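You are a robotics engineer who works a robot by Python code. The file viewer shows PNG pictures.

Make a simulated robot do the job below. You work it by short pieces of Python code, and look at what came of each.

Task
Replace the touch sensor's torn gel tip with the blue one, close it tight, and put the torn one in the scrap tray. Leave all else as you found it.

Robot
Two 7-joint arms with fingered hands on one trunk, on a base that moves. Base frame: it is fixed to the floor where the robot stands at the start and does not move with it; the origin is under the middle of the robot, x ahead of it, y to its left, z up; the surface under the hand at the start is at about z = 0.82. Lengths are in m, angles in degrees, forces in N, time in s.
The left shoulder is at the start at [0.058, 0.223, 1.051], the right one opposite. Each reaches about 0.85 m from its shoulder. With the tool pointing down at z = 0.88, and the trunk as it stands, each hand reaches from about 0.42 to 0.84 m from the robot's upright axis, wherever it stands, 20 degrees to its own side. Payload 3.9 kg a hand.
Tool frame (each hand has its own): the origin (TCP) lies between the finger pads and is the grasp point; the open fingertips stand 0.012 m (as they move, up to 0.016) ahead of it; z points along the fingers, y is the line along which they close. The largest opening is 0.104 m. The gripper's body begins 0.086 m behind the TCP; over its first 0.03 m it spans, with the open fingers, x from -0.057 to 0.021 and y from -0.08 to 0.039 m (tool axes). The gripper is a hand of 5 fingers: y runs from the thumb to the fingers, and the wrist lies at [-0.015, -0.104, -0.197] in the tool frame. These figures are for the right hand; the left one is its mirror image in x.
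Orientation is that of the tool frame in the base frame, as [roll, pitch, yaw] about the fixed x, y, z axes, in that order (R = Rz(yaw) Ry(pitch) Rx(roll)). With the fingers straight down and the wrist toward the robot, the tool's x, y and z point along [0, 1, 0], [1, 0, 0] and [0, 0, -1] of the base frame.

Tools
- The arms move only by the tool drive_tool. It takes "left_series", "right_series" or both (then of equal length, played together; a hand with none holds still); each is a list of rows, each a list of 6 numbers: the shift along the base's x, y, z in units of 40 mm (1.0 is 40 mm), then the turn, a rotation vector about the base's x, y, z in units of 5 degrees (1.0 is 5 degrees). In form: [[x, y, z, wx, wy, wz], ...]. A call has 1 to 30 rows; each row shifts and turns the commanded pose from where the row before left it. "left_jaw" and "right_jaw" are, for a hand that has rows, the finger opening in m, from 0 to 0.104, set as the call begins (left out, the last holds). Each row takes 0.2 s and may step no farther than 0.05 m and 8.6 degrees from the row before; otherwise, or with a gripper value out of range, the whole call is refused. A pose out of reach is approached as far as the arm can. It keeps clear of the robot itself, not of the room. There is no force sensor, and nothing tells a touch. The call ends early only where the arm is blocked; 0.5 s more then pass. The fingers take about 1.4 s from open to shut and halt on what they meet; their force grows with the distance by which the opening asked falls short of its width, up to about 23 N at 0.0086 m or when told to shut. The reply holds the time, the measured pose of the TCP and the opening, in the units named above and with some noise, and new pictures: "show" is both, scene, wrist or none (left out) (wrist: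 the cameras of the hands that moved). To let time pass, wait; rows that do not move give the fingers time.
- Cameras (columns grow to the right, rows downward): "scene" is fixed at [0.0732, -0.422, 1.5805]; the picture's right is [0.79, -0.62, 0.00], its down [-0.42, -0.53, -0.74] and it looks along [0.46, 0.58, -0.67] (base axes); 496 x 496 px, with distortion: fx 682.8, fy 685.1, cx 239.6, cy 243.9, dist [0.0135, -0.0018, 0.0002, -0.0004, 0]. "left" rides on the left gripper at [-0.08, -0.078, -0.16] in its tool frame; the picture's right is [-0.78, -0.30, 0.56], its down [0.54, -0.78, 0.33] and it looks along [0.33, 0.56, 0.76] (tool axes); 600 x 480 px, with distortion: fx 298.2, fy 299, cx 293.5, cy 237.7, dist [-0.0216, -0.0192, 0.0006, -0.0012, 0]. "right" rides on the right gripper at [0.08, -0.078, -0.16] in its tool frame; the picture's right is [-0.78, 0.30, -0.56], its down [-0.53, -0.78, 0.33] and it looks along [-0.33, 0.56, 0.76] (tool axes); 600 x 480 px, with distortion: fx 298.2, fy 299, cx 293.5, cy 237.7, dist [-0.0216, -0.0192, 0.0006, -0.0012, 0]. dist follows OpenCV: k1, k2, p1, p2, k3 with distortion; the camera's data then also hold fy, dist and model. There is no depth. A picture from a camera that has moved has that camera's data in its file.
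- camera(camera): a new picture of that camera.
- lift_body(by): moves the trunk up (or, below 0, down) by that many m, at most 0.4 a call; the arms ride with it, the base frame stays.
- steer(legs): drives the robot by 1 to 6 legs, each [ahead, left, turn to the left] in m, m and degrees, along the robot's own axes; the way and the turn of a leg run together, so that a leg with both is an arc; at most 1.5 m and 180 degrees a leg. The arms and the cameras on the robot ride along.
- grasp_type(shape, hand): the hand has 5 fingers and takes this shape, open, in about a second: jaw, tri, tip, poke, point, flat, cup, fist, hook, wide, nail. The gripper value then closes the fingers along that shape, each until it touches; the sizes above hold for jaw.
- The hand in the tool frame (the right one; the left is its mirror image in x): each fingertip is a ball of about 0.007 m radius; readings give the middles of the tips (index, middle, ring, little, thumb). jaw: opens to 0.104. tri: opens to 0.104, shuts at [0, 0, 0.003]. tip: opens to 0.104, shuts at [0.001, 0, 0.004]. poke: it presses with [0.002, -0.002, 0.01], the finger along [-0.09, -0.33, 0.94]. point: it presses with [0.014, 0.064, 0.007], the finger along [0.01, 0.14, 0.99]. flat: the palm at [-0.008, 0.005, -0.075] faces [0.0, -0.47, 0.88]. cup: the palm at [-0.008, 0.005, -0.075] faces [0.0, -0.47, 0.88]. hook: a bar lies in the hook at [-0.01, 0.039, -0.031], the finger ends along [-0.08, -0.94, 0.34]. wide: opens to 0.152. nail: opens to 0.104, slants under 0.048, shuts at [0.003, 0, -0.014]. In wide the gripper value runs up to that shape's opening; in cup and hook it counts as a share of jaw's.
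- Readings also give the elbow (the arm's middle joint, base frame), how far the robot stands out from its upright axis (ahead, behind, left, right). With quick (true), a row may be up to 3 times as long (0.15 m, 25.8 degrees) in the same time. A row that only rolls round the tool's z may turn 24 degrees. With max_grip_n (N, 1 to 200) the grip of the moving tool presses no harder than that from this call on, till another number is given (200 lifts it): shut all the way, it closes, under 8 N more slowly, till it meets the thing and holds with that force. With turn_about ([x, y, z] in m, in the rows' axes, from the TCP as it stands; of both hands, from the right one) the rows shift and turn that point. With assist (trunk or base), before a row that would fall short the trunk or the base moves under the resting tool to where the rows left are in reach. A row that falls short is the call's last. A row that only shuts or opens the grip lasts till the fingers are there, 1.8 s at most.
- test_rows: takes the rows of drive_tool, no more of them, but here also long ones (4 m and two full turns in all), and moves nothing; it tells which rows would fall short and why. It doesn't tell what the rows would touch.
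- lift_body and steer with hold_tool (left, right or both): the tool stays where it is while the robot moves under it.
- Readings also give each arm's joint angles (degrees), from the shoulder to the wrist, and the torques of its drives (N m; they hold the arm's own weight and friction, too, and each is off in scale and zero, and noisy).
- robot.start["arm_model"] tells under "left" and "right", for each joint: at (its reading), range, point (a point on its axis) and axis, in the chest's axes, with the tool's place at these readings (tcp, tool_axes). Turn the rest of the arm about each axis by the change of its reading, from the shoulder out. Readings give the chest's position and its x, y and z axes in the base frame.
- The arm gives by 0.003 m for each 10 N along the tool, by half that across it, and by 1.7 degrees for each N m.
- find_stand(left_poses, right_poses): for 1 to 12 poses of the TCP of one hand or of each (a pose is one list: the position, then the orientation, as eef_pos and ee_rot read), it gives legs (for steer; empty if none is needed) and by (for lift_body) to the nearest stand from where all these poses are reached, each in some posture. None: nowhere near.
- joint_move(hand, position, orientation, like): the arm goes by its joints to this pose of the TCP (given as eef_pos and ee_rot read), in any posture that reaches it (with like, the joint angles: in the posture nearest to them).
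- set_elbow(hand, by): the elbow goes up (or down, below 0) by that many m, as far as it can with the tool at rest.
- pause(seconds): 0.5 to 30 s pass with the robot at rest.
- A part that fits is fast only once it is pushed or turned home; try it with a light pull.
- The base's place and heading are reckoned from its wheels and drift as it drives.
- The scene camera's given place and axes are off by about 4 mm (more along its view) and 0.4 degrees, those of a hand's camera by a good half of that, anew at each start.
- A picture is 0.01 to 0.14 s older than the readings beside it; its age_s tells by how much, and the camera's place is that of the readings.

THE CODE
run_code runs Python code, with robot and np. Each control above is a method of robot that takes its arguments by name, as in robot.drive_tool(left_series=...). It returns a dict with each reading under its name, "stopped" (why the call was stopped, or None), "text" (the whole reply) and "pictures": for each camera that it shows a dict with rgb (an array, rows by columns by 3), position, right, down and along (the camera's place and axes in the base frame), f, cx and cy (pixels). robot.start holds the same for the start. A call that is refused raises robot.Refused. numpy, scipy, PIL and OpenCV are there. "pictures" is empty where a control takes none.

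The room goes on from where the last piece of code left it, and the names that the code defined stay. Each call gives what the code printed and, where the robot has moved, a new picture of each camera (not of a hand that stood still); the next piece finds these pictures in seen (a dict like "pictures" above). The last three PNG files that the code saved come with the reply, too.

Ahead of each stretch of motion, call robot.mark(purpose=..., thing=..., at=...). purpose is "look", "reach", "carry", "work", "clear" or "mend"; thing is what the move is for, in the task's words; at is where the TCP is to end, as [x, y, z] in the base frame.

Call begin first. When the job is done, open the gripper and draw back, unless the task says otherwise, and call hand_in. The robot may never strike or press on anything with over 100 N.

Request:
begin()

```text
The code runs in /workdir/runs/start0.
time: 0.0
left_eef_pos: [0.5661, 0.1864, 1.0981]
left_ee_rot: [-179.9, 0.1, 90.2]
left_opening: 0.1033
left_shape: jaw
left_fingertips: [[-0.0053, 0.0585, 0.0028], [0.0111, 0.0593, 0.0041], [0.0285, 0.0595, -0.0002], [0.0429, 0.0565, -0.0191], [0.0002, -0.0592, 0.0018]]
left_joint angles: [99.6, 28.5, -40.6, 91.0, 54.8, -115.4, 40.0]
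left_joint torques: [14.98, -0.53, 5.8, 1.4, -0.37, 0.53, -0.21]
left_elbow: [0.35, 0.3668, 1.0663]
right_eef_pos: [0.5184, -0.2915, 1.0846]
right_ee_rot: [-179.9, 0.0, 89.9]
right_opening: 0.1034
right_shape: jaw
right_fingertips: [[0.0061, 0.058, 0.0027], [-0.0111, 0.0593, 0.0046], [-0.0281, 0.0586, 0.0001], [-0.0434, 0.0574, -0.0184], [0.0, -0.0595, 0.0015]]
right_joint angles: [99.2, 50.0, -42.5, 101.1, -110.6, 109.9, -142.4]
right_joint torques: [12.53, -0.24, 6.26, 0.28, -0.51, -0.66, 0.11]
right_elbow: [0.279, -0.4654, 1.0657]
trunk travel left (down, up): [-0.175, 0.216]
robot x, y, heading: [0.0035, -0.0001, 0.0]
stands out: [0.642, 0.423, 0.447, 0.546]
chest position: [0.0211, 0.0005, 1.057]
chest axes: [[0.9856, 0.0001, -0.1689], [0.0, 1.0, 0.0006], [0.1689, -0.0006, 0.9856]]
at 0 s; pictures: scene, right, left
```

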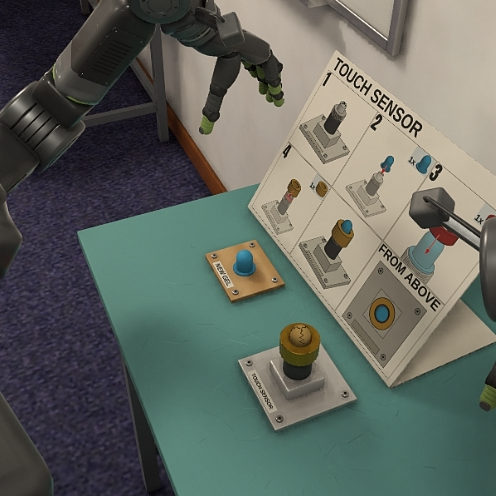

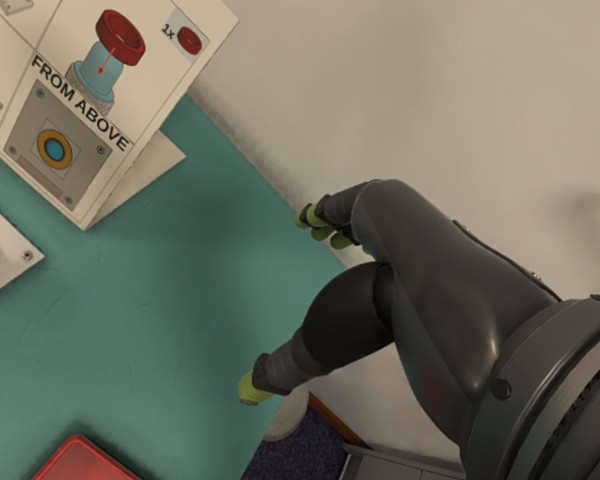

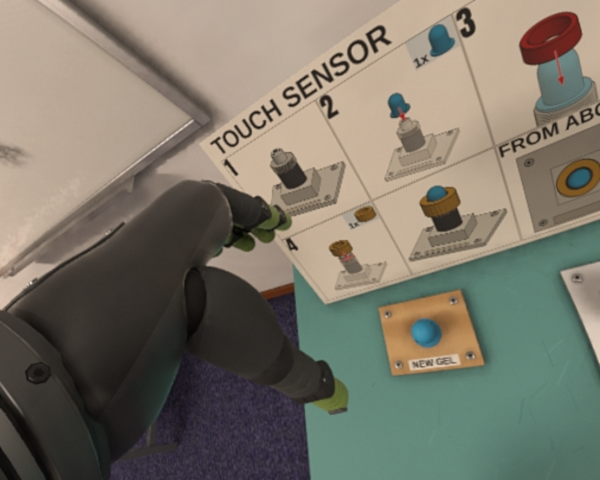

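```python
from PIL import Image
import cv2, os
print(robot.start.keys())
P=robot.start['pictures']
for k,v in P.items():
    print(k,{a:(b if a!='rgb' else b.shape) for a,b in v.items()})
def crop(p,box,s,name):
    im=Image.fromarray(p['rgb']).crop(box)
    im=im.resize((int(im.width*s),int(im.height*s)),Image.BICUBIC); im.save(name)
crop(P['scene'],(230,40,496,400),3.5,'a.png')
crop(P['scene'],(190,220,380,440),5,'b.png')
crop(P['left'],(190,0,600,320),3,'c.png')
print(robot.start['arm_model'])
```

```text
dict_keys(['stopped', 'text', 'time', 'left_eef_pos', 'left_ee_rot', 'left_opening', 'left_shape', 'left_fingertips', 'left_joint angles', 'left_joint torques', 'left_elbow', 'right_eef_pos', 'right_ee_rot', 'right_opening', 'right_shape', 'right_fingertips', 'right_joint angles', 'right_joint torques', 'right_elbow', 'trunk travel left (down, up)', 'robot x, y, heading', 'stands out', 'chest position', 'chest axes', 'pictures', 'arm_model'])
scene {'position': array([ 0.0732, -0.422 ,  1.5805]), 'right': array([ 0.7854, -0.619 ,  0.    ]), 'down': array([-0.4164, -0.5283, -0.7399]), 'along': array([ 0.458 ,  0.5811, -0.6727]), 'f': 682.8, 'cx': 239.6, 'cy': 243.9, 'fy': 685.1, 'dist': array([ 0.0135, -0.0018,  0.0002, -0.0004,  0.    ]), 'model': 'radial', 'age_s': 0.077, 'rgb': (496, 496, 3)}
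right {'position': array([ 0.4402, -0.2099,  1.245 ]), 'right': array([ 0.2972, -0.7758,  0.5565]), 'down': array([-0.7768, -0.5354, -0.3315]), 'along': array([ 0.5551, -0.3338, -0.7618]), 'f': 298.2, 'cx': 293.5, 'cy': 237.7, 'fy': 299.0, 'dist': array([-0.0216, -0.0192,  0.0006, -0.0012,  0.    ]), 'model': 'radial', 'age_s': 0.038, 'rgb': (480, 600, 3)}
left {'position': array([0.4877, 0.108 , 1.2574]), 'right': array([-0.2964, -0.7767, -0.5558]), 'down': array([-0.7776,  0.5342, -0.3318]), 'along': array([ 0.5546,  0.3338, -0.7623]), 'f': 298.2, 'cx': 293.5, 'cy': 237.7, 'fy': 299.0, 'dist': array([-0.0216, -0.0192,  0.0006, -0.0012,  0.    ]), 'model': 'radial', 'age_s': 0.028, 'rgb': (480, 600, 3)}
{'left': {'at': [99.65, 28.54, -40.61, 90.95, 54.77, -115.36, 39.98], 'range': [[-66.0, 170.0], [-23.0, 147.0], [-147.0, 147.0], [2.0, 144.0], [-164.0, 164.0], [-115.0, 115.0], [-172.0, 172.0]], 'point': [[0.0374, 0.1541, 0.0002], [0.0374, 0.2237, 0.0002], [0.1225, 0.2706, 0.0148], [0.3246, 0.3688, 0.065], [0.3577, 0.3221, 0.1456], [0.3912, 0.203, 0.3098], [0.4313, 0.2029, 0.2721]], 'axis': [[-0.0001, -1.0, 0.0006], [-0.1699, 0.0006, 0.9855], [-0.8657, -0.4778, -0.149], [0.468, -0.6672, -0.5795], [-0.163, 0.5793, -0.7987], [-0.4395, -0.7674, -0.4669], [-0.7284, 0.0003, 0.6852]], 'slides': [False, False, False, False, False, False, False], 'tcp': [0.5276, 0.1878, 0.1331], 'tool_axes': [[-0.0009, 1.0, -0.0014], [0.9855, 0.0012, 0.1694], [0.1694, -0.0012, -0.9855]]}, 'right': {'at': [99.19, 49.98, -42.51, 101.08, -110.64, 109.92, -142.41], 'range': [[-66.0, 170.0], [-23.0, 147.0], [-147.0, 147.0], [2.0, 144.0], [-164.0, 164.0], [-115.0, 115.0], [-172.0, 172.0]], 'point': [[0.0374, -0.1529, 0.0004], [0.0374, -0.2224, 0.0004], [0.0997, -0.2977, 0.0107], [0.2531, -0.4646, 0.0509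], [0.2924, -0.4224, 0.1312], [0.3463, -0.3044, 0.2907], [0.3863, -0.3044, 0.253]], 'axis': [[-0.0001, -1.0, 0.0006], [0.162, -0.0006, -0.9868], [0.6345, -0.7658, 0.1046], [-0.6666, -0.4736, 0.5757], [0.262, 0.5741, 0.7757], [-0.4181, 0.792, -0.4449], [0.7285, -0.0003, -0.6851]], 'slides': [False, False, False, False, False, False, False], 'tcp': [0.4826, -0.2895, 0.114], 'tool_axes': [[-0.0002, 1.0, -0.0007], [0.9855, 0.0003, 0.1695], [0.1695, -0.0006, -0.9855]]}}
at 0 s; pictures: a.png, b.png, c.png
```

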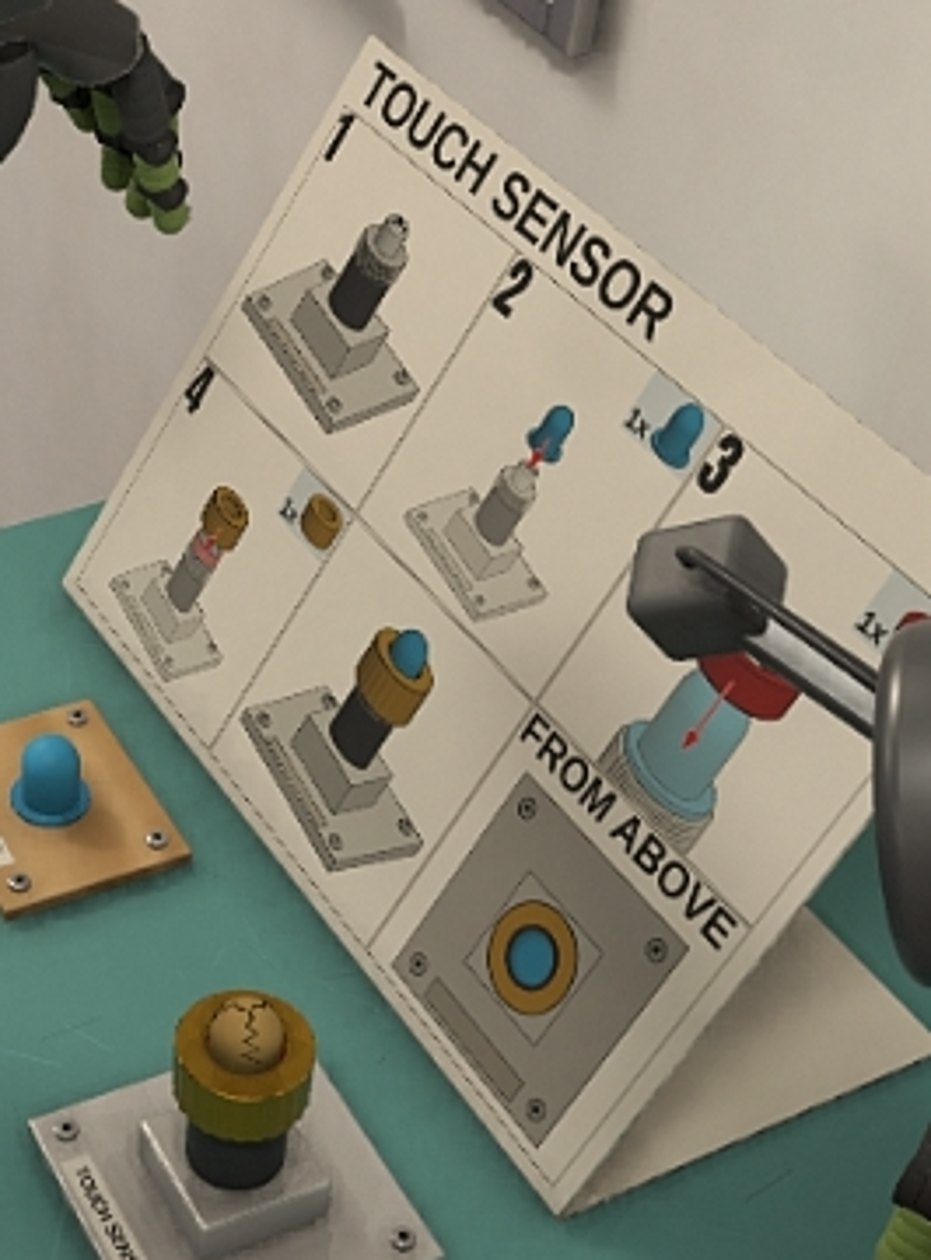

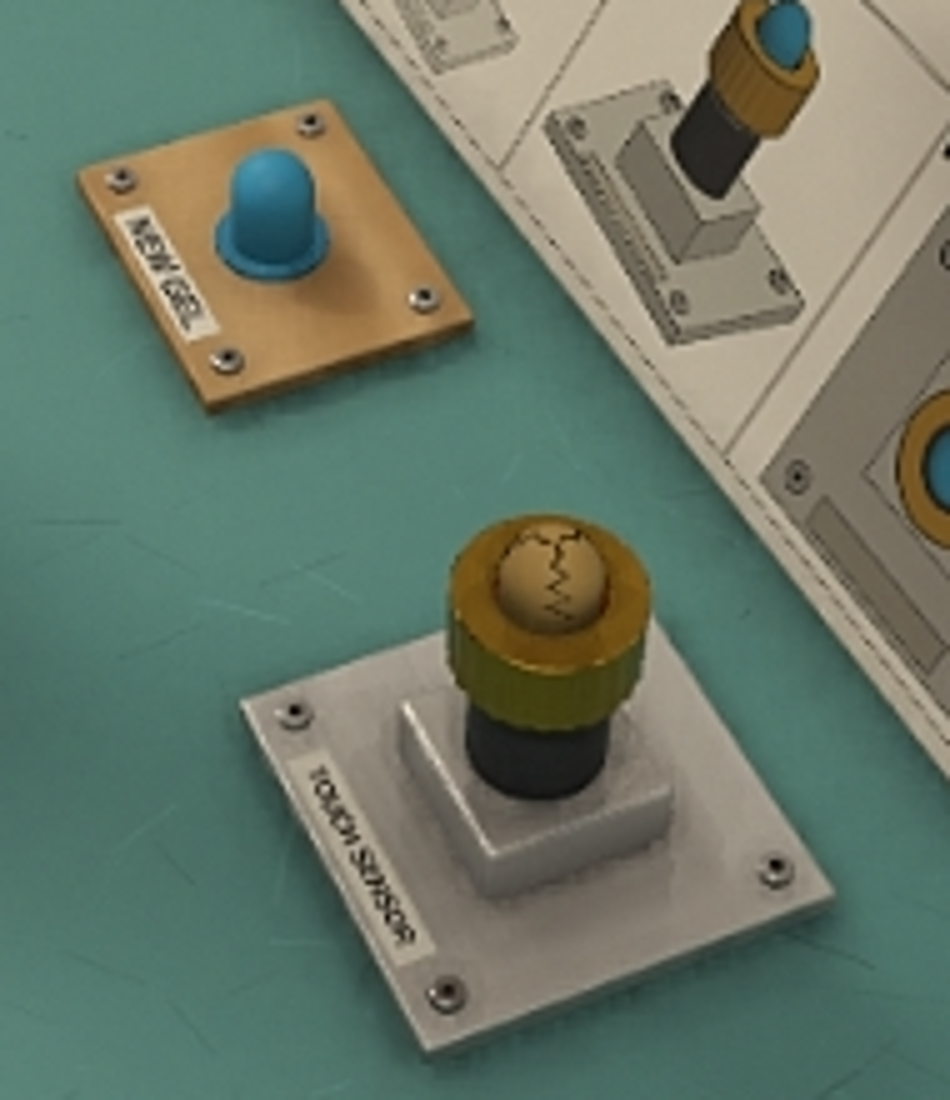

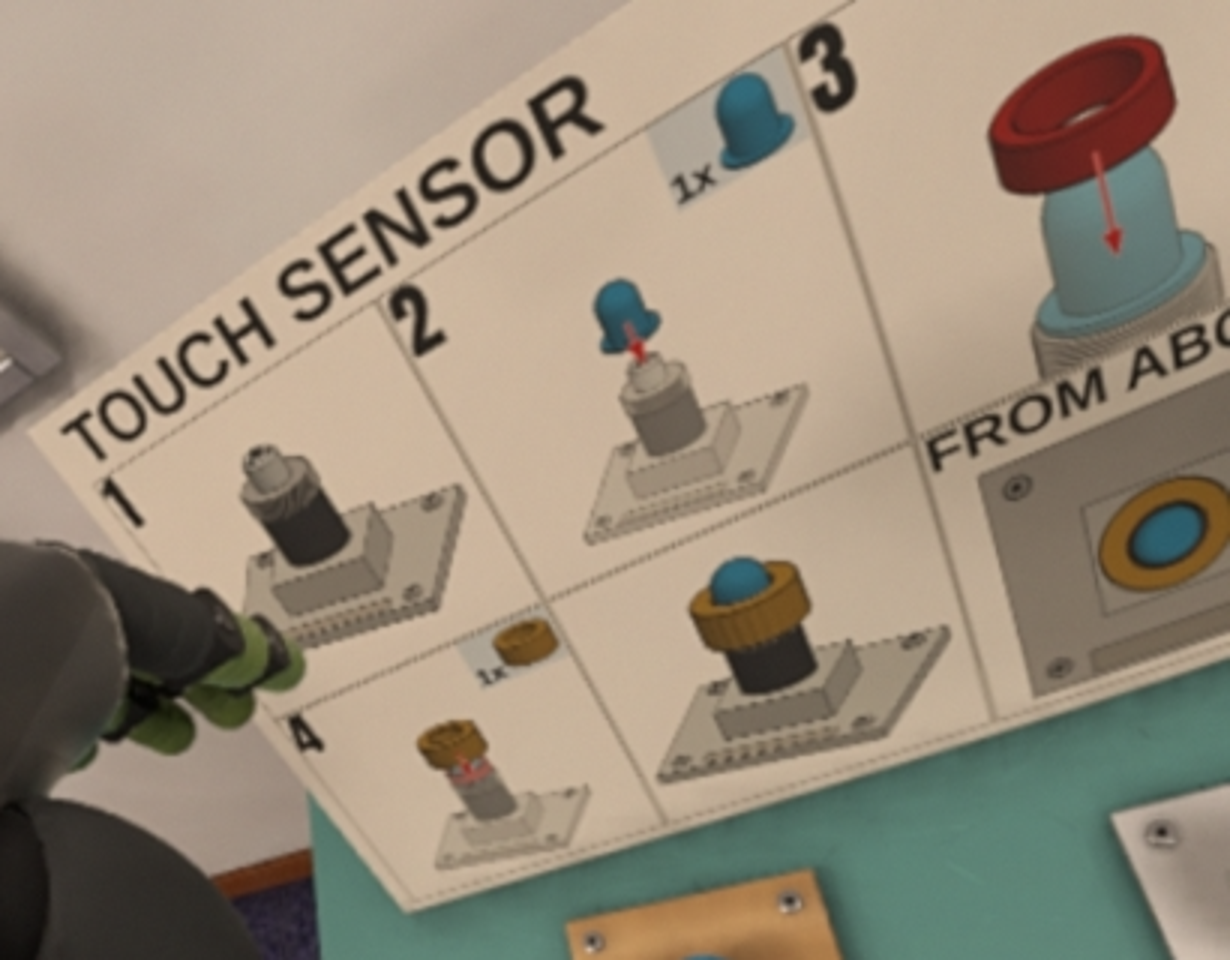

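```python
from scipy.spatial.transform import Rotation as Rot
np.set_printoptions(precision=4,suppress=True,linewidth=160)
def K(p): return np.array([[p['f'],0,p['cx']],[0,p.get('fy',p['f']),p['cy']],[0,0,1.]])
def Rc(p): return np.array([p['right'],p['down'],p['along']])
def ray(p,u,v):
    n=cv2.undistortPoints(np.array([[[u,v]]],float),K(p),np.array(p['dist'],float))[0,0]
    d=Rc(p).T@np.array([n[0],n[1],1]); return np.array(p['position']),d/np.linalg.norm(d)
def atz(p,u,v,z):
    o,d=ray(p,u,v); return o+d*(z-o[2])/d[2]
def proj(p,X):
    X=np.atleast_2d(np.array(X,float)); c=(X-p['position'])@Rc(p).T
    return cv2.projectPoints(c,np.zeros(3),np.zeros(3),K(p),np.array(p['dist'],float))[0][:,0]
def tri(*obs):
    A=np.zeros((3,3));b=np.zeros(3);rs=[]
    for p,u,v in obs:
        o,d=ray(p,u,v);M=np.eye(3)-np.outer(d,d);A+=M;b+=M@o;rs.append((o,M))
    X=np.linalg.solve(A,b);return X,[round(float(np.linalg.norm(M@(X-o))),4) for o,M in rs]
def snap(cam,n=6):
    ps=[robot.camera(camera=cam)['pictures'][cam] for i in range(n)]
    p=dict(ps[-1]); p['rgb']=np.mean([q['rgb'].astype(float) for q in ps],0).round().astype(np.uint8)
    for k in('position','right','down','along'): p[k]=np.mean([q[k] for q in ps],0)
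    return p
def zoom(p,box,s,name,pts=None,grid=10,gain=1.0):
    from PIL import ImageDraw
    a=np.clip(p['rgb'].astype(float)*gain,0,255).astype(np.uint8)
    im=Image.fromarray(a).crop(box)
    im=im.resize((int(im.width*s),int(im.height*s)),Image.BICUBIC)
    d=ImageDraw.Draw(im)
    if grid:
        for u in range((box[0]//grid+1)*grid,box[2],grid):
            x=(u+.5-box[0])*s; d.line([(x,0),(x,8)],fill=(255,255,0)); d.text((x-8,9),str(u),fill=(255,255,0))
        for v in range((box[1]//grid+1)*grid,box[3],grid):
            y=(v+.5-box[1])*s; d.line([(0,y),(8,y)],fill=(255,255,0)); d.text((10,y-5),str(v),fill=(255,255,0))
    if pts is not None:
        for u,v in pts:
            x=(u+.5-box[0])*s;y=(v+.5-box[1])*s; d.ellipse([x-1.2,y-1.2,x+1.2,y+1.2],fill=(255,0,255))
    if name: im.save(name)
    return im
S0=snap('scene');L0=snap('left');R0=snap('right')
zoom(S0,(230,310,370,440),8,'a.png')
zoom(L0,(370,250,600,400),5,'b.png')
zoom(R0,(0,0,260,480),3,'c.png',grid=20)
print(robot.camera(camera='scene')['time'])
```

```text
Traceback (most recent call last):
  File "code2", line 44, in <module>
    print(robot.camera(camera='scene')['time'])
          ~~~~~~~~~~~~~~~~~~~~~~~~~~~~^^^^^^^^
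KeyError: 'time'
at 0 s; pictures: a.png, b.png, c.png
```

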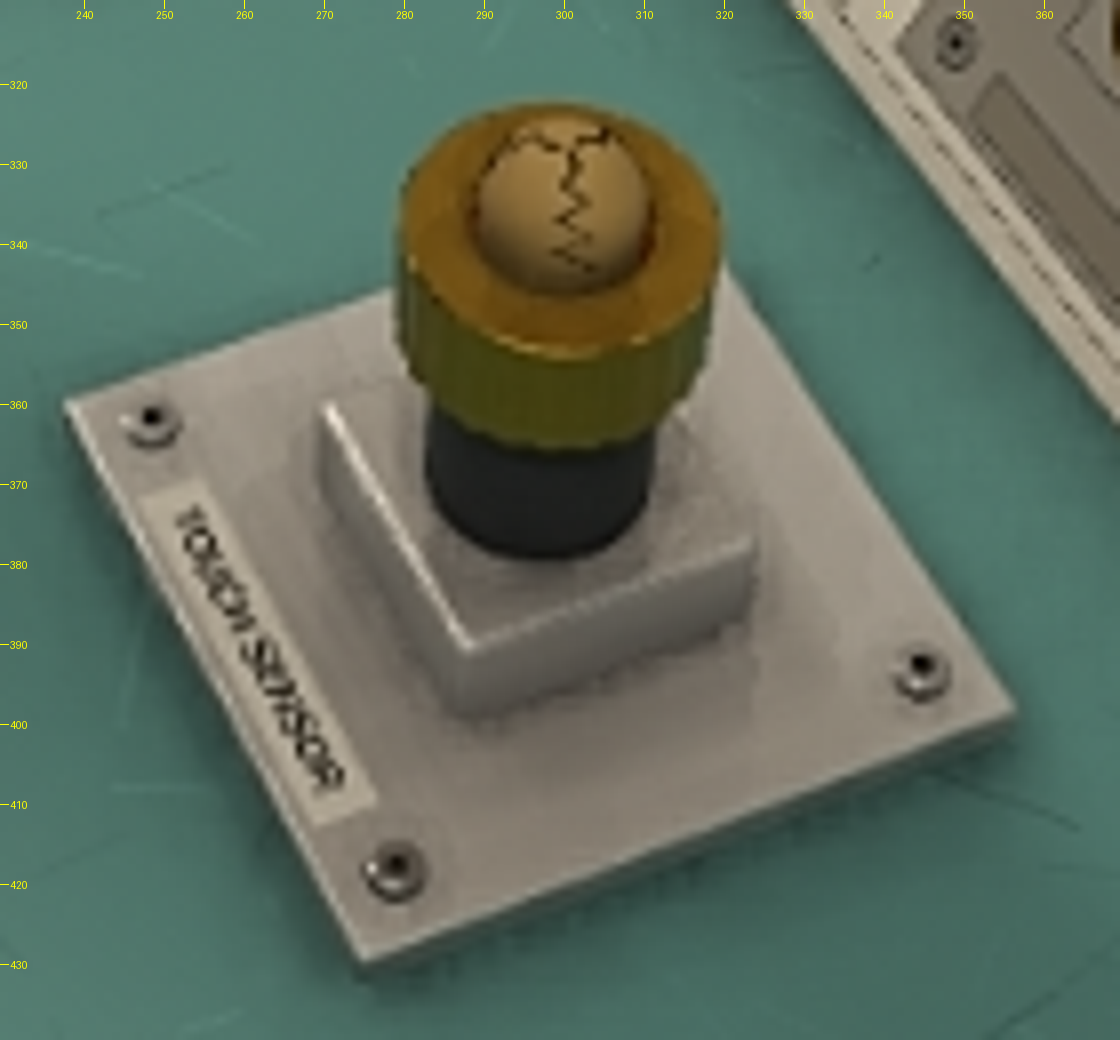

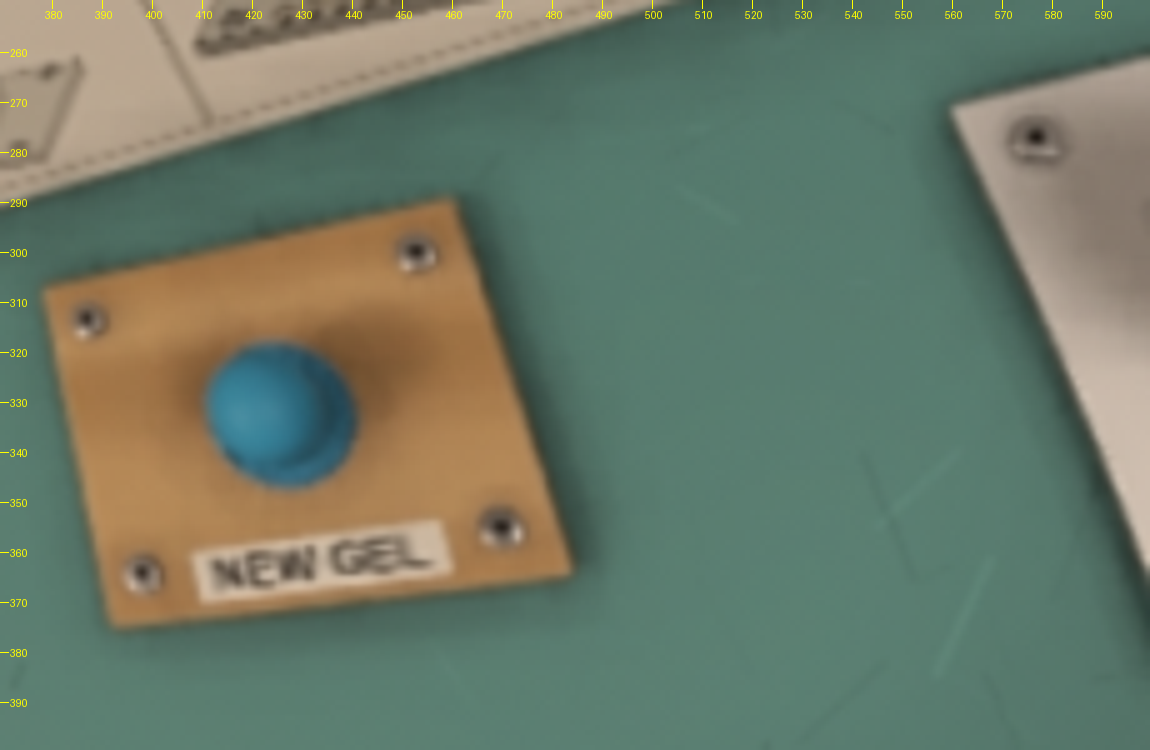

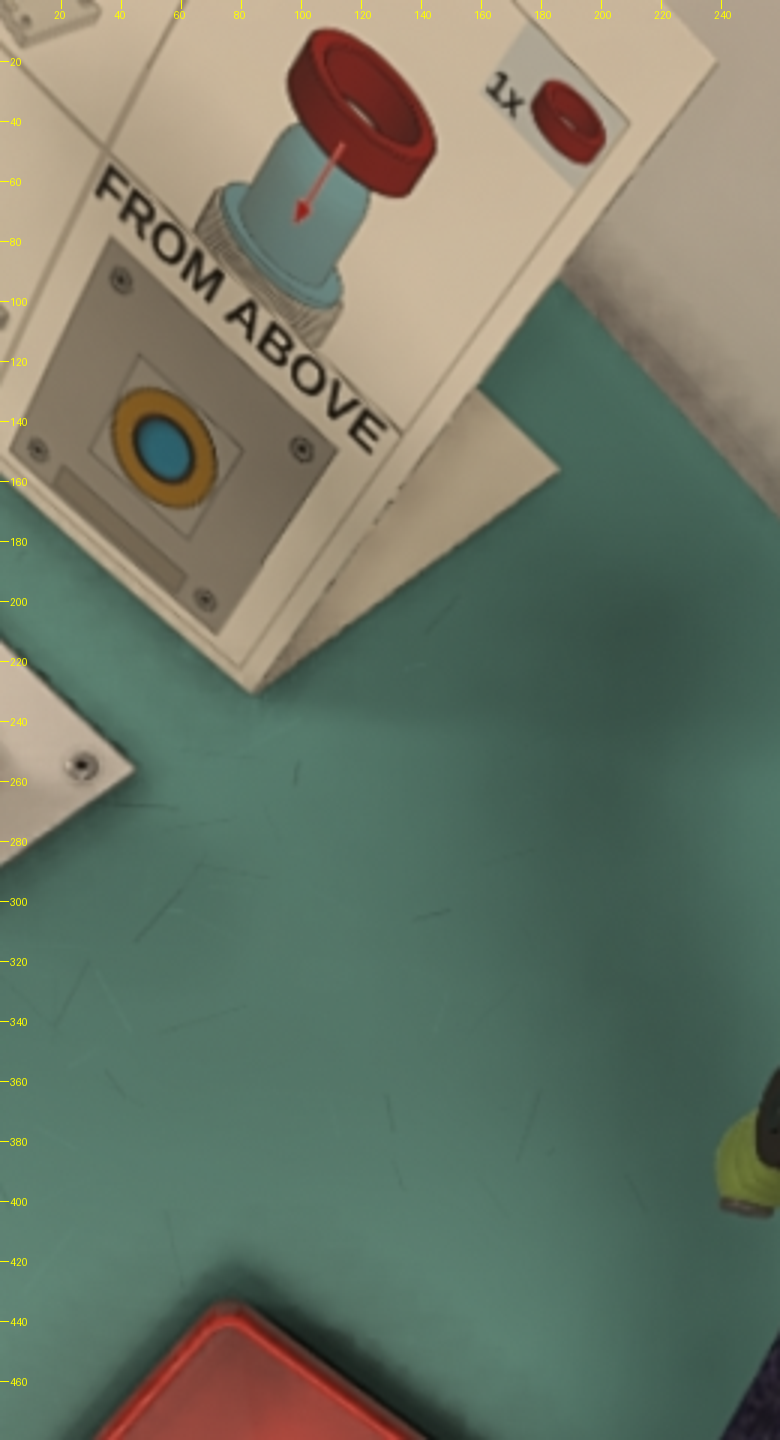

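```python
zoom(S0,(195,230,295,315),10,'a.png')
print('plate FR corner',tri((S0,356.6,398.3),(R0,44.8,255.6)))
print('plate FR screw',tri((S0,344.8,392.5),(R0,26.8,254.5)))
for n,(u,v) in dict(NL=(237.5,359.5),NR=(275,429.7),FR=(356.6,398.3),sNL=(248.4,361.5),sNR=(279,417.3),sFR=(344.8,392.5)).items():
    print(n,atz(S0,u,v,0.826))
print('FL',atz(L0,559.4,270.7,0.826),atz(L0,576.6,276.7,0.829))
print('gel screws',tri((S0,252,244.3),(L0,386.8,313.3)),tri((S0,274.5,279),(L0,452.5,299.8)),tri((S0,235,291),(L0,469.7,355)),tri((S0,214,255.3),(L0,397.8,364)))
print('card corner',tri((S0,390,386.5),(R0,84,231)))
print('card corner L',tri((S0,248,206.5),(L0,326,304)))
print('card top L',tri((S0,336,50),(L0,199,143)))
print('card back',tri((S0,496,342),(R0,186,155.5)))
print('tray',atz(R0,75,434,0.84),atz(R0,32,479,0.84),atz(R0,142,479,0.84))
print('table',atz(S0,78,231,.82),atz(S0,177,495,.82),atz(S0,250,186,.82),atz(R0,241,479,.82),atz(R0,265,440,.82),atz(R0,345,265,.82),atz(R0,187,93,.82))
```

```text
plate FR corner (array([ 0.5227, -0.107 ,  0.8271]), [0.005, 0.005])
plate FR screw (array([ 0.5141, -0.0932,  0.8315]), [0.0051, 0.0051])
NL [0.4378 0.0453 0.826 ]
NR [ 0.4067 -0.0712  0.826 ]
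FR [ 0.5216 -0.1018  0.826 ]
sNL [0.4475 0.0332 0.826 ]
sNR [ 0.4225 -0.0606  0.826 ]
sFR [ 0.5158 -0.0857  0.826 ]
FL [0.5506 0.0016 0.826 ] [ 0.5364 -0.0072  0.829 ]
gel screws (array([0.5927, 0.2008, 0.8429]), [0.0026, 0.0026]) (array([0.5705, 0.1192, 0.8428]), [0.0025, 0.0025]) (array([0.5079, 0.1364, 0.8424]), [0.0026, 0.0026]) (array([0.5303, 0.2186, 0.8412]), [0.003, 0.003])
card corner (array([ 0.5669, -0.1235,  0.8343]), [0.0046, 0.0046])
card corner L (array([0.6471, 0.2791, 0.8432]), [0.0024, 0.0024])
card top L (array([0.7838, 0.2438, 1.0998]), [0.0008, 0.0008])
card back (array([ 0.7394, -0.1636,  0.8411]), [0.0066, 0.0066])
tray [ 0.382  -0.2409  0.84  ] [ 0.3338 -0.2258  0.84  ] [ 0.3636 -0.3235  0.84  ]
table [0.3966 0.4293 0.82  ] [ 0.2618 -0.0636  0.82  ] [0.7028 0.3462 0.82  ] [ 0.3878 -0.4483  0.82  ] [ 0.4377 -0.4651  0.82  ] [ 0.7673 -0.5256  0.82  ] [ 0.88   -0.0996  0.82  ]
at 0 s; pictures: a.png
```

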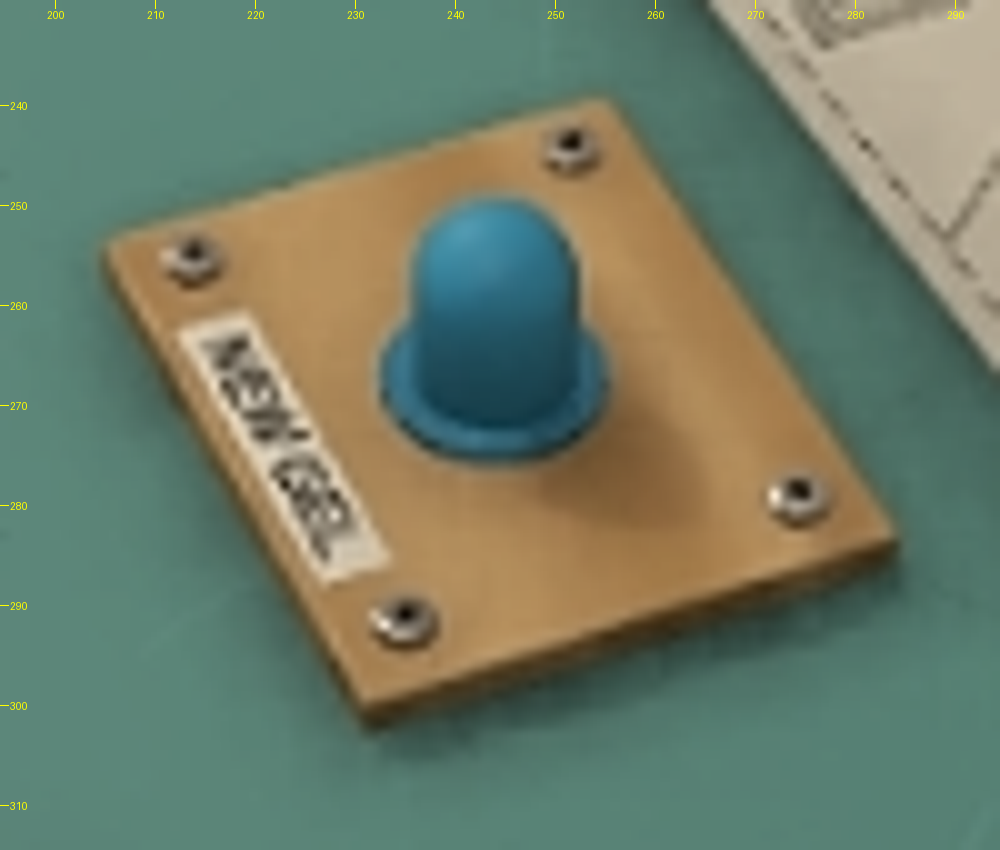

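```python
def pose(r,h): return np.array(r[h+'_eef_pos']),Rot.from_euler('xyz',r[h+'_ee_rot'],degrees=True).as_matrix()
def tips(r,h):
    p,R=pose(r,h); return p+np.array(r[h+'_fingertips'])@R.T
st=robot.start
a=zoom(S0,(190,60,300,150),6,None,proj(S0,tips(st,'left')))
b=zoom(S0,(456,360,496,420),9,None,proj(S0,tips(st,'right')))
im=Image.new('RGB',(1020,540));im.paste(a,(0,0));im.paste(b,(660,0));im.save('a.png')
a=zoom(R0,(225,180,385,420),4,None,proj(R0,tips(st,'right')))
b=zoom(L0,(210,180,370,420),4,None,proj(L0,tips(st,'left')))
im=Image.new('RGB',(1280,960));im.paste(a,(0,0));im.paste(b,(640,0));im.save('b.png')
for z in (0.88,0.89,0.9,0.91,0.92): print(atz(S0,299.5,337.7,z))
def Rdown(yaw): return Rot.from_euler('xyz',[180,0,yaw],degrees=True).as_matrix()
for h in('right','left'):
  p,R=pose(st,h)
  for sg in(1,-1):
    rows=[list((np.array([0.48,-0.03,0.9])-p)/0.04)+[0,0,0]]+[[0,0,0,0,0,sg*3]]*16
    t=robot.test_rows(**{h+'_series':rows}); print(h,sg,t['text'])
```

```text
[ 0.4985 -0.0106  0.88  ]
[ 0.4924 -0.0165  0.89  ]
[ 0.4864 -0.0224  0.9   ]
[ 0.4803 -0.0283  0.91  ]
[ 0.4742 -0.0341  0.92  ]
right 1 right hand would fall short: row 6, 7, 8, 9, 10, 11, 12, 13, 14, 15, 16, 17 (row 6: joint 7 at its end (1 is at the shoulder); short by 0.0 m and 11.0 degrees; another posture of the arm reaches the last pose; with assist the robot looks for a place from which the rows are in reach)
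right fingertips at the last pose, as now bent (base frame): [[0.455, -0.082, 0.899], [0.44, -0.074, 0.898], [0.425, -0.066, 0.902], [0.413, -0.056, 0.921], [0.508, 0.023, 0.9]]
right -1 every row is in reach
right fingertips at the last pose, as now bent (base frame): [[0.445, 0.019, 0.899], [0.459, 0.028, 0.898], [0.474, 0.037, 0.902], [0.488, 0.042, 0.921], [0.508, -0.08, 0.9]]
left 1 left hand would fall short: row 10, 11, 12, 13, 14, 15, 16, 17 (row 10: the arm would meet the robot's body; short by 0.0 m and 17.0 degrees; another posture of the arm reaches the last pose; with assist the robot looks for a place from which the rows are in reach)
left fingertips at the last pose, as now bent (base frame): [[0.445, -0.076, 0.897], [0.459, -0.086, 0.896], [0.473, -0.095, 0.9], [0.487, -0.1, 0.919], [0.508, 0.022, 0.898]]
left -1 left hand would fall short: row 17 (row 17: joint 6, 7 at its end (1 is at the shoulder); short by 0.002 m and 9.0 degrees; another posture of the arm reaches the last pose; with assist the robot looks for a place from which the rows are in reach)
left fingertips at the last pose, as now bent (base frame): [[0.455, 0.024, 0.897], [0.44, 0.016, 0.896], [0.424, 0.009, 0.9], [0.413, -0.001, 0.919], [0.508, -0.08, 0.898]]
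at 0 s; pictures: scene, a.png, b.png
```

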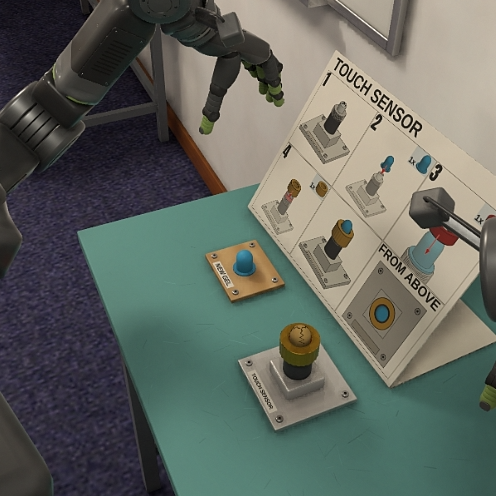

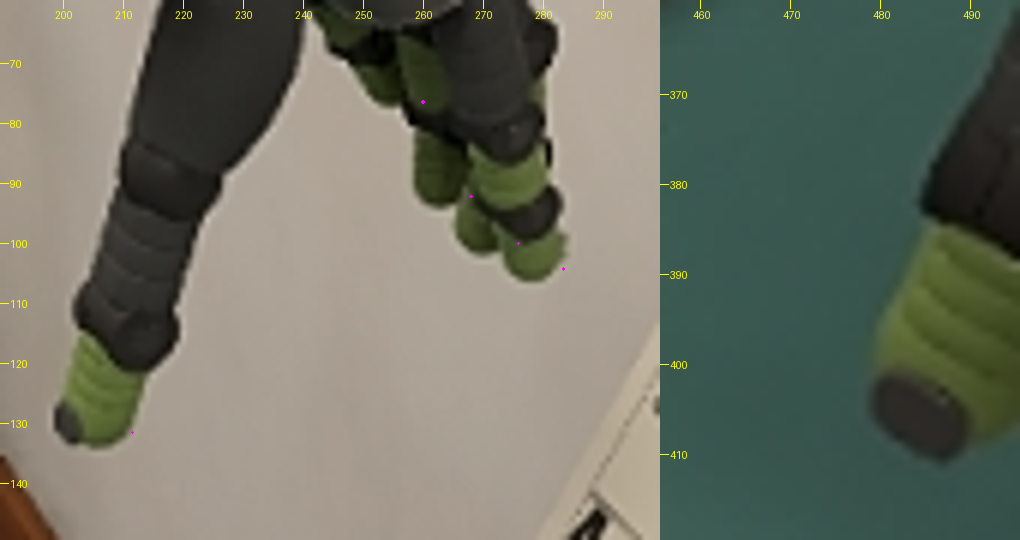

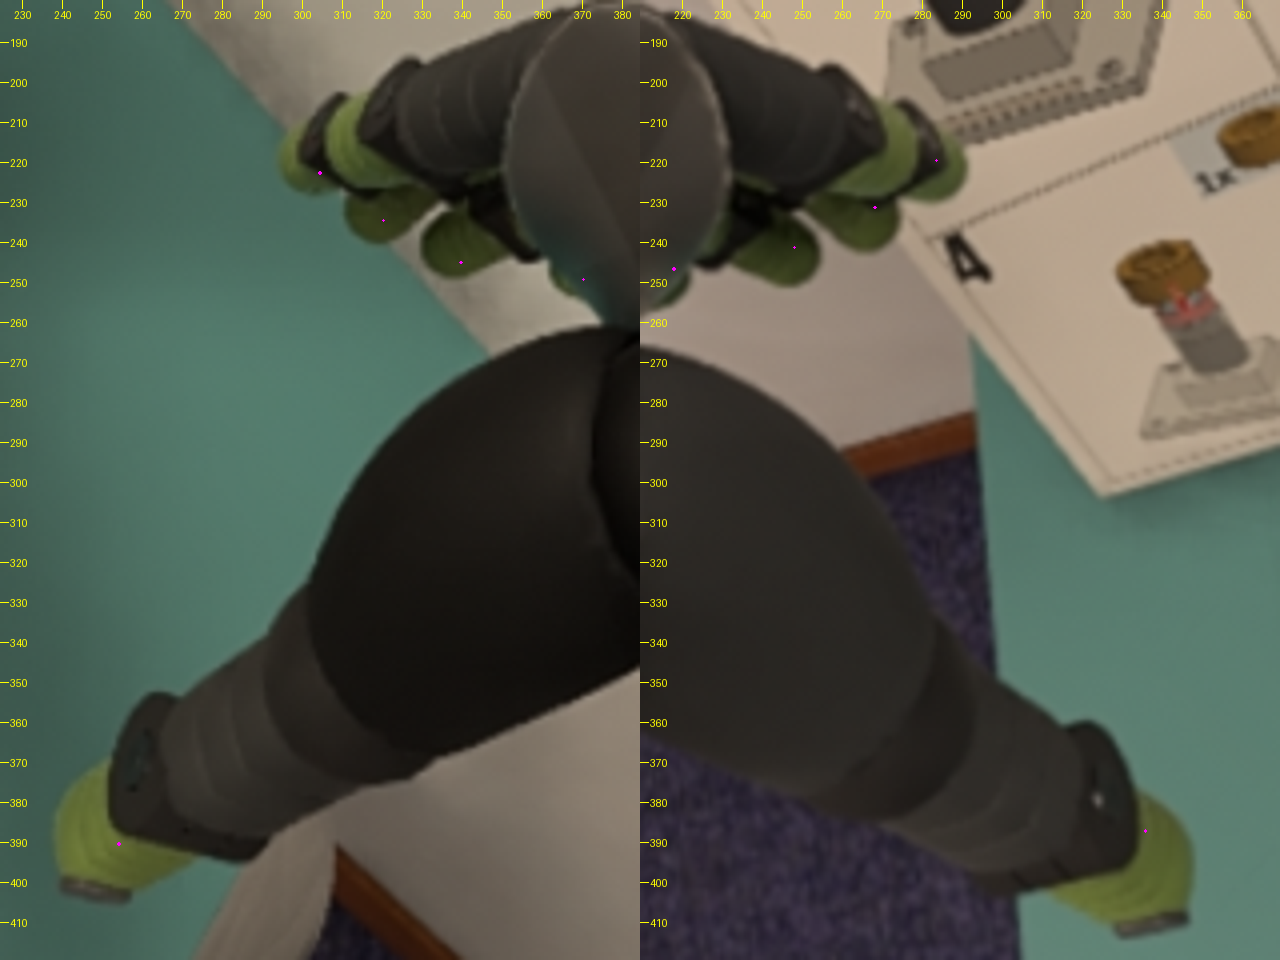

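```python
from scipy.spatial.transform import Slerp
CMD={h:list(pose(st,h)) for h in('left','right')}
LAST={'r':st}
def yawof(R): return Rot.from_matrix(R).as_euler('xyz',degrees=True)
def mkrows(h,way,step=0.035,ang=8.0,ease=True):
    """way: list of (pos,R); returns rows along the polyline"""
    p0,R0=CMD[h]; P=[np.array(p0)];Rs=[R0]
    for p,R in way: P.append(np.array(p,float));Rs.append(Rs[-1] if R is None else R)
    L=[max(np.linalg.norm(P[i+1]-P[i])/step,np.degrees(Rot.from_matrix(Rs[i+1]@Rs[i].T).magnitude())/ang,1e-6) for i in range(len(way))]
    T=np.r_[0,np.cumsum(L)]; n=max(1,int(np.ceil(T[-1]-1e-6)))
    w=np.ones(n)
    if ease and n>=3: w=np.r_[0.5,np.ones(n-1),0.5]
    s=np.r_[0,np.cumsum(w)]/w.sum()*T[-1]; s[-1]=T[-1]
    sl=Slerp(T,Rot.from_matrix(Rs)); Q=sl(np.clip(s,0,T[-1]))
    X=np.array([np.interp(s,T,np.array(P)[:,k]) for k in range(3)]).T
    rows=[list((X[i+1]-X[i])/0.04)+list(np.degrees((Q[i+1]*Q[i].inv()).as_rotvec())/5) for i in range(len(s)-1)]
    return [[float(x) for x in r] for r in rows]
def apply(h,rows):
    p,R=CMD[h]
    for r in rows:
        p=p+np.array(r[:3])*0.04; R=Rot.from_rotvec(np.radians(np.array(r[3:])*5)).as_matrix()@R
    CMD[h]=[p,R]
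def rep(r,h):
    p,R=pose(r,h)
    print(h,'t',r['time'],'stopped',r['stopped'],'pos',p,'rot',r[h+'_ee_rot'],'open',r[h+'_opening'],'| err mm',(p-CMD[h][0])*1000,'deg',np.degrees(Rot.from_matrix(R@CMD[h][1].T).as_rotvec()).round(2))
    print('   q',r[h+'_joint angles'],'tau',r[h+'_joint torques'],'elbow',r[h+'_elbow'])
    print('   tips',r[h+'_fingertips'])
def drive(h,rows,jaw=None,**kw):
    a={h+'_series':rows}
    if jaw is not None: a[h+'_jaw']=jaw
    r=robot.drive_tool(**a,**kw); apply(h,rows); LAST['r']=r; rep(r,h)
    if r['stopped']: print(r['text'])
    return r
def go(h,way,jaw=None,step=0.035,ang=8.0,**kw): return drive(h,mkrows(h,way,step,ang),jaw,**kw)
ps=[robot.camera(camera='left')['pictures']['left'] for i in range(6)]
print(np.std([p['position'] for p in ps],0),np.std([p['along'] for p in ps],0))
robot.mark(purpose='reach',thing="the touch sensor's brass nut",at=[0.482,-0.035,0.90])
r=robot.grasp_type(shape='tri',hand='left'); rep(r,'left')
L0b=snap('left')
r=go('left',[([0.515,0.06,1.04],Rdown(40))],jaw=0.08)
L1=snap('left');S1=snap('scene');r1=r
```

```text
[0. 0. 0.] [0. 0. 0.]
left t 0.9 stopped None pos [0.5664 0.1863 1.0981] rot [-179.8, 0.1, 90.2] open 0.1021 | err mm [ 0.3 -0.1  0. ] deg [-0.   0.1 -0. ]
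   q [99.7, 28.5, -40.7, 90.8, 54.7, -115.4, 39.9] tau [15.0, -0.68, 5.76, 1.33, -0.36, 0.53, -0.23] elbow [0.35, 0.3668, 1.0663]
   tips [[-0.0079, 0.0576, 0.0034], [0.0087, 0.059, 0.0037], [0.0252, -0.0078, -0.0506], [0.0367, -0.0094, -0.0552], [0.0002, -0.0592, 0.0018]]
left t 3.6 stopped None pos [0.514  0.0609 1.0395] rot [-179.8, -0.1, 40.1] open 0.0793 | err mm [-1.   0.9 -0.5] deg [0.22 0.05 0.1 ]
   q [94.9, 26.7, -47.0, 97.4, 79.2, -95.6, 14.4] tau [15.0, -0.75, 7.02, 0.89, -0.01, 0.57, -0.18] elbow [0.3565, 0.357, 1.0394]
   tips [[-0.0091, 0.0469, 0.0041], [0.0088, 0.0469, 0.0045], [0.0247, -0.0073, -0.0546], [0.0358, -0.0074, -0.0618], [0.0004, -0.0481, 0.0026]]
at 4 s; pictures: scene, left
```

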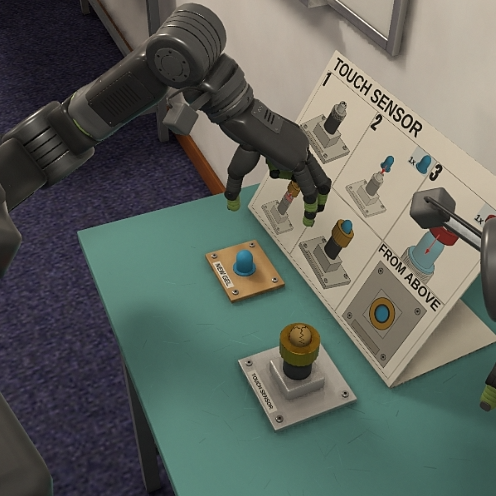

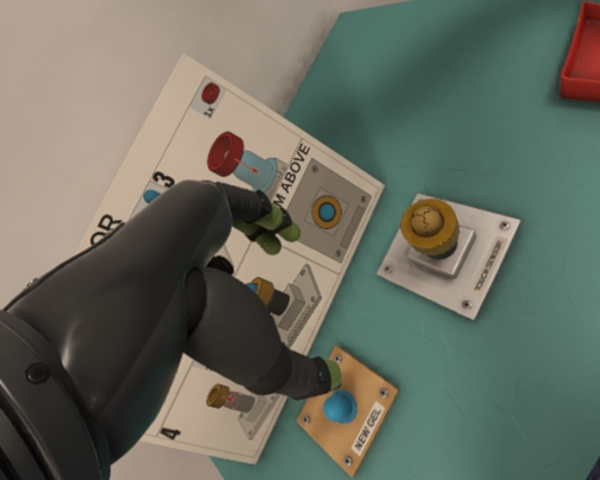

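```python
r=go('left',[([0.492,-0.005,0.995],Rdown(-25))])
L2=snap('left');S2=snap('scene');r2=r
Image.fromarray(L2['rgb']).resize((1200,960),Image.BICUBIC).save('a.png')
print(robot.test_rows(left_series=mkrows('left',[([0.482,-0.035,0.96],Rdown(-90)),([0.482,-0.035,0.90],Rdown(-90))]))['text'])
```

```text
left t 6.1 stopped None pos [ 0.4897 -0.0042  0.9945] rot [179.8, -0.2, -25.2] open 0.0793 | err mm [-2.3  0.8 -0.5] deg [-0.27 -0.1  -0.2 ]
   q [93.1, 12.7, -50.4, 74.6, 103.7, -101.9, -48.1] tau [16.13, -1.27, 6.6, 1.94, 0.54, 0.38, -0.2] elbow [0.3781, 0.2798, 1.0261]
   tips [[-0.0091, 0.0469, 0.0041], [0.0088, 0.0469, 0.0045], [0.0247, -0.0073, -0.0546], [0.0358, -0.0074, -0.0618], [0.0004, -0.0481, 0.0026]]
every row is in reach
left fingertips at the last pose, as now bent (base frame): [[0.433, -0.025, 0.896], [0.434, -0.043, 0.896], [0.487, -0.059, 0.955], [0.488, -0.07, 0.962], [0.528, -0.034, 0.897]]
at 6 s; pictures: scene, left, a.png
```

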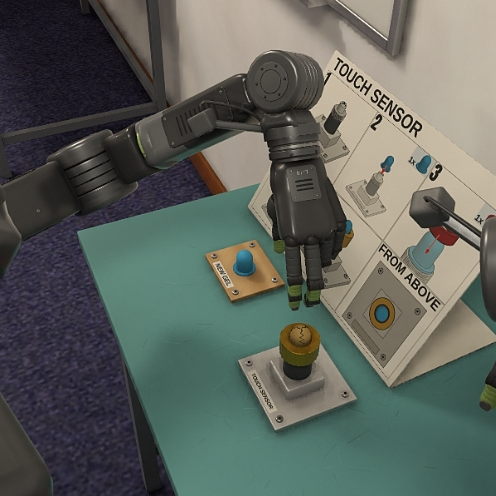

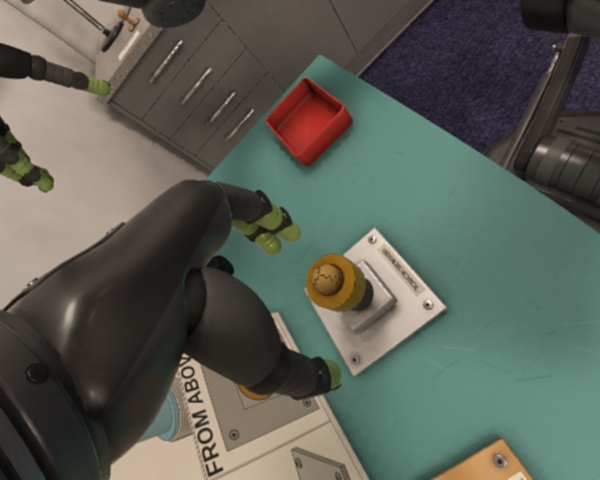

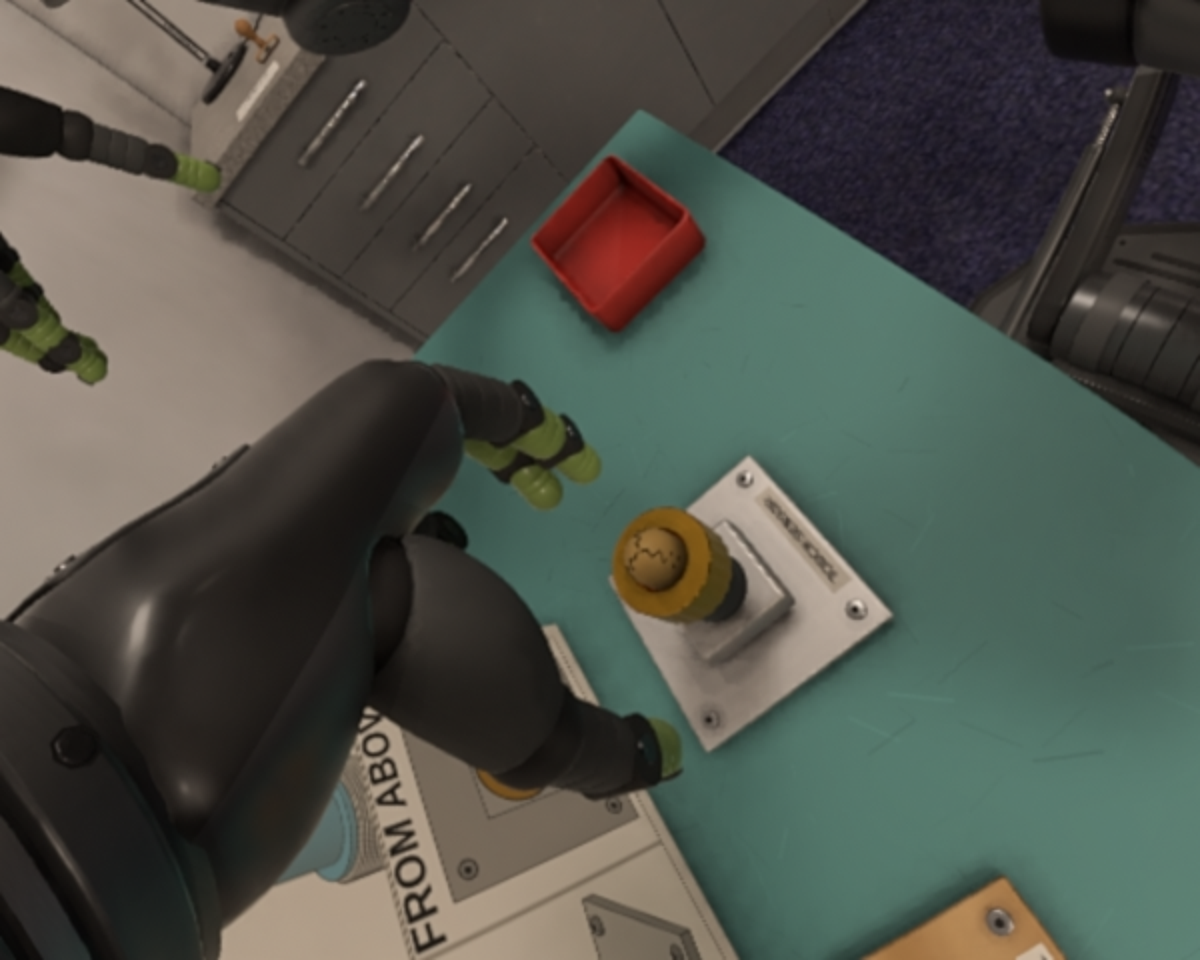

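```python
print(tri((L1,427.5,219),(L2,327.5,278)))
r=go('left',[([0.484,-0.035,0.962],Rdown(-90))])
L3=snap('left');S3=snap('scene');r3=r
Image.fromarray(L3['rgb']).resize((1200,960),Image.BICUBIC).save('a.png')
for x in (st,r1,r2,r3): print(x['robot x, y, heading'],x['chest position'],x['chest axes'][0],x['right_eef_pos'])
print(L3['position'],pose(r3,'left')[0]+pose(r3,'left')[1]@[-0.08,-0.078,-0.16])
```

```text
(array([ 0.4823, -0.0491,  0.9003]), [0.001, 0.001])
left t 8.6 stopped None pos [ 0.482  -0.0332  0.9608] rot [179.8, 0.1, -90.1] open 0.0793 | err mm [-2.   1.8 -1.2] deg [ 0.1  0.2 -0.1]
   q [117.9, -7.7, -108.1, 41.8, 146.2, -115.1, -126.7] tau [15.23, 1.43, 5.37, -1.82, 0.51, -0.63, -0.22] elbow [0.3624, 0.161, 1.1478]
   tips [[-0.0091, 0.0469, 0.0041], [0.0088, 0.0469, 0.0045], [0.0247, -0.0073, -0.0546], [0.0358, -0.0074, -0.0618], [0.0004, -0.0481, 0.0026]]
[0.0035, -0.0001, 0.0] [0.0211, 0.0005, 1.057] [0.9856, 0.0001, -0.1689] [0.5184, -0.2915, 1.0846]
[0.0035, -0.0001, 0.0] [0.0209, 0.0003, 1.0575] [0.9858, 0.0001, -0.1682] [0.5188, -0.2917, 1.0842]
[0.0035, -0.0001, 0.0] [0.0195, -0.0006, 1.0578] [0.9858, 0.0002, -0.1676] [0.518, -0.2915, 1.0849]
[0.0032, -0.0001, 0.0] [0.0186, -0.0022, 1.0575] [0.9859, 0.0003, -0.1672] [0.5177, -0.2902, 1.0841]
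[0.5608 0.048  1.1215] [0.5607 0.0464 1.1207]
at 9 s; pictures: scene, left, a.png
```

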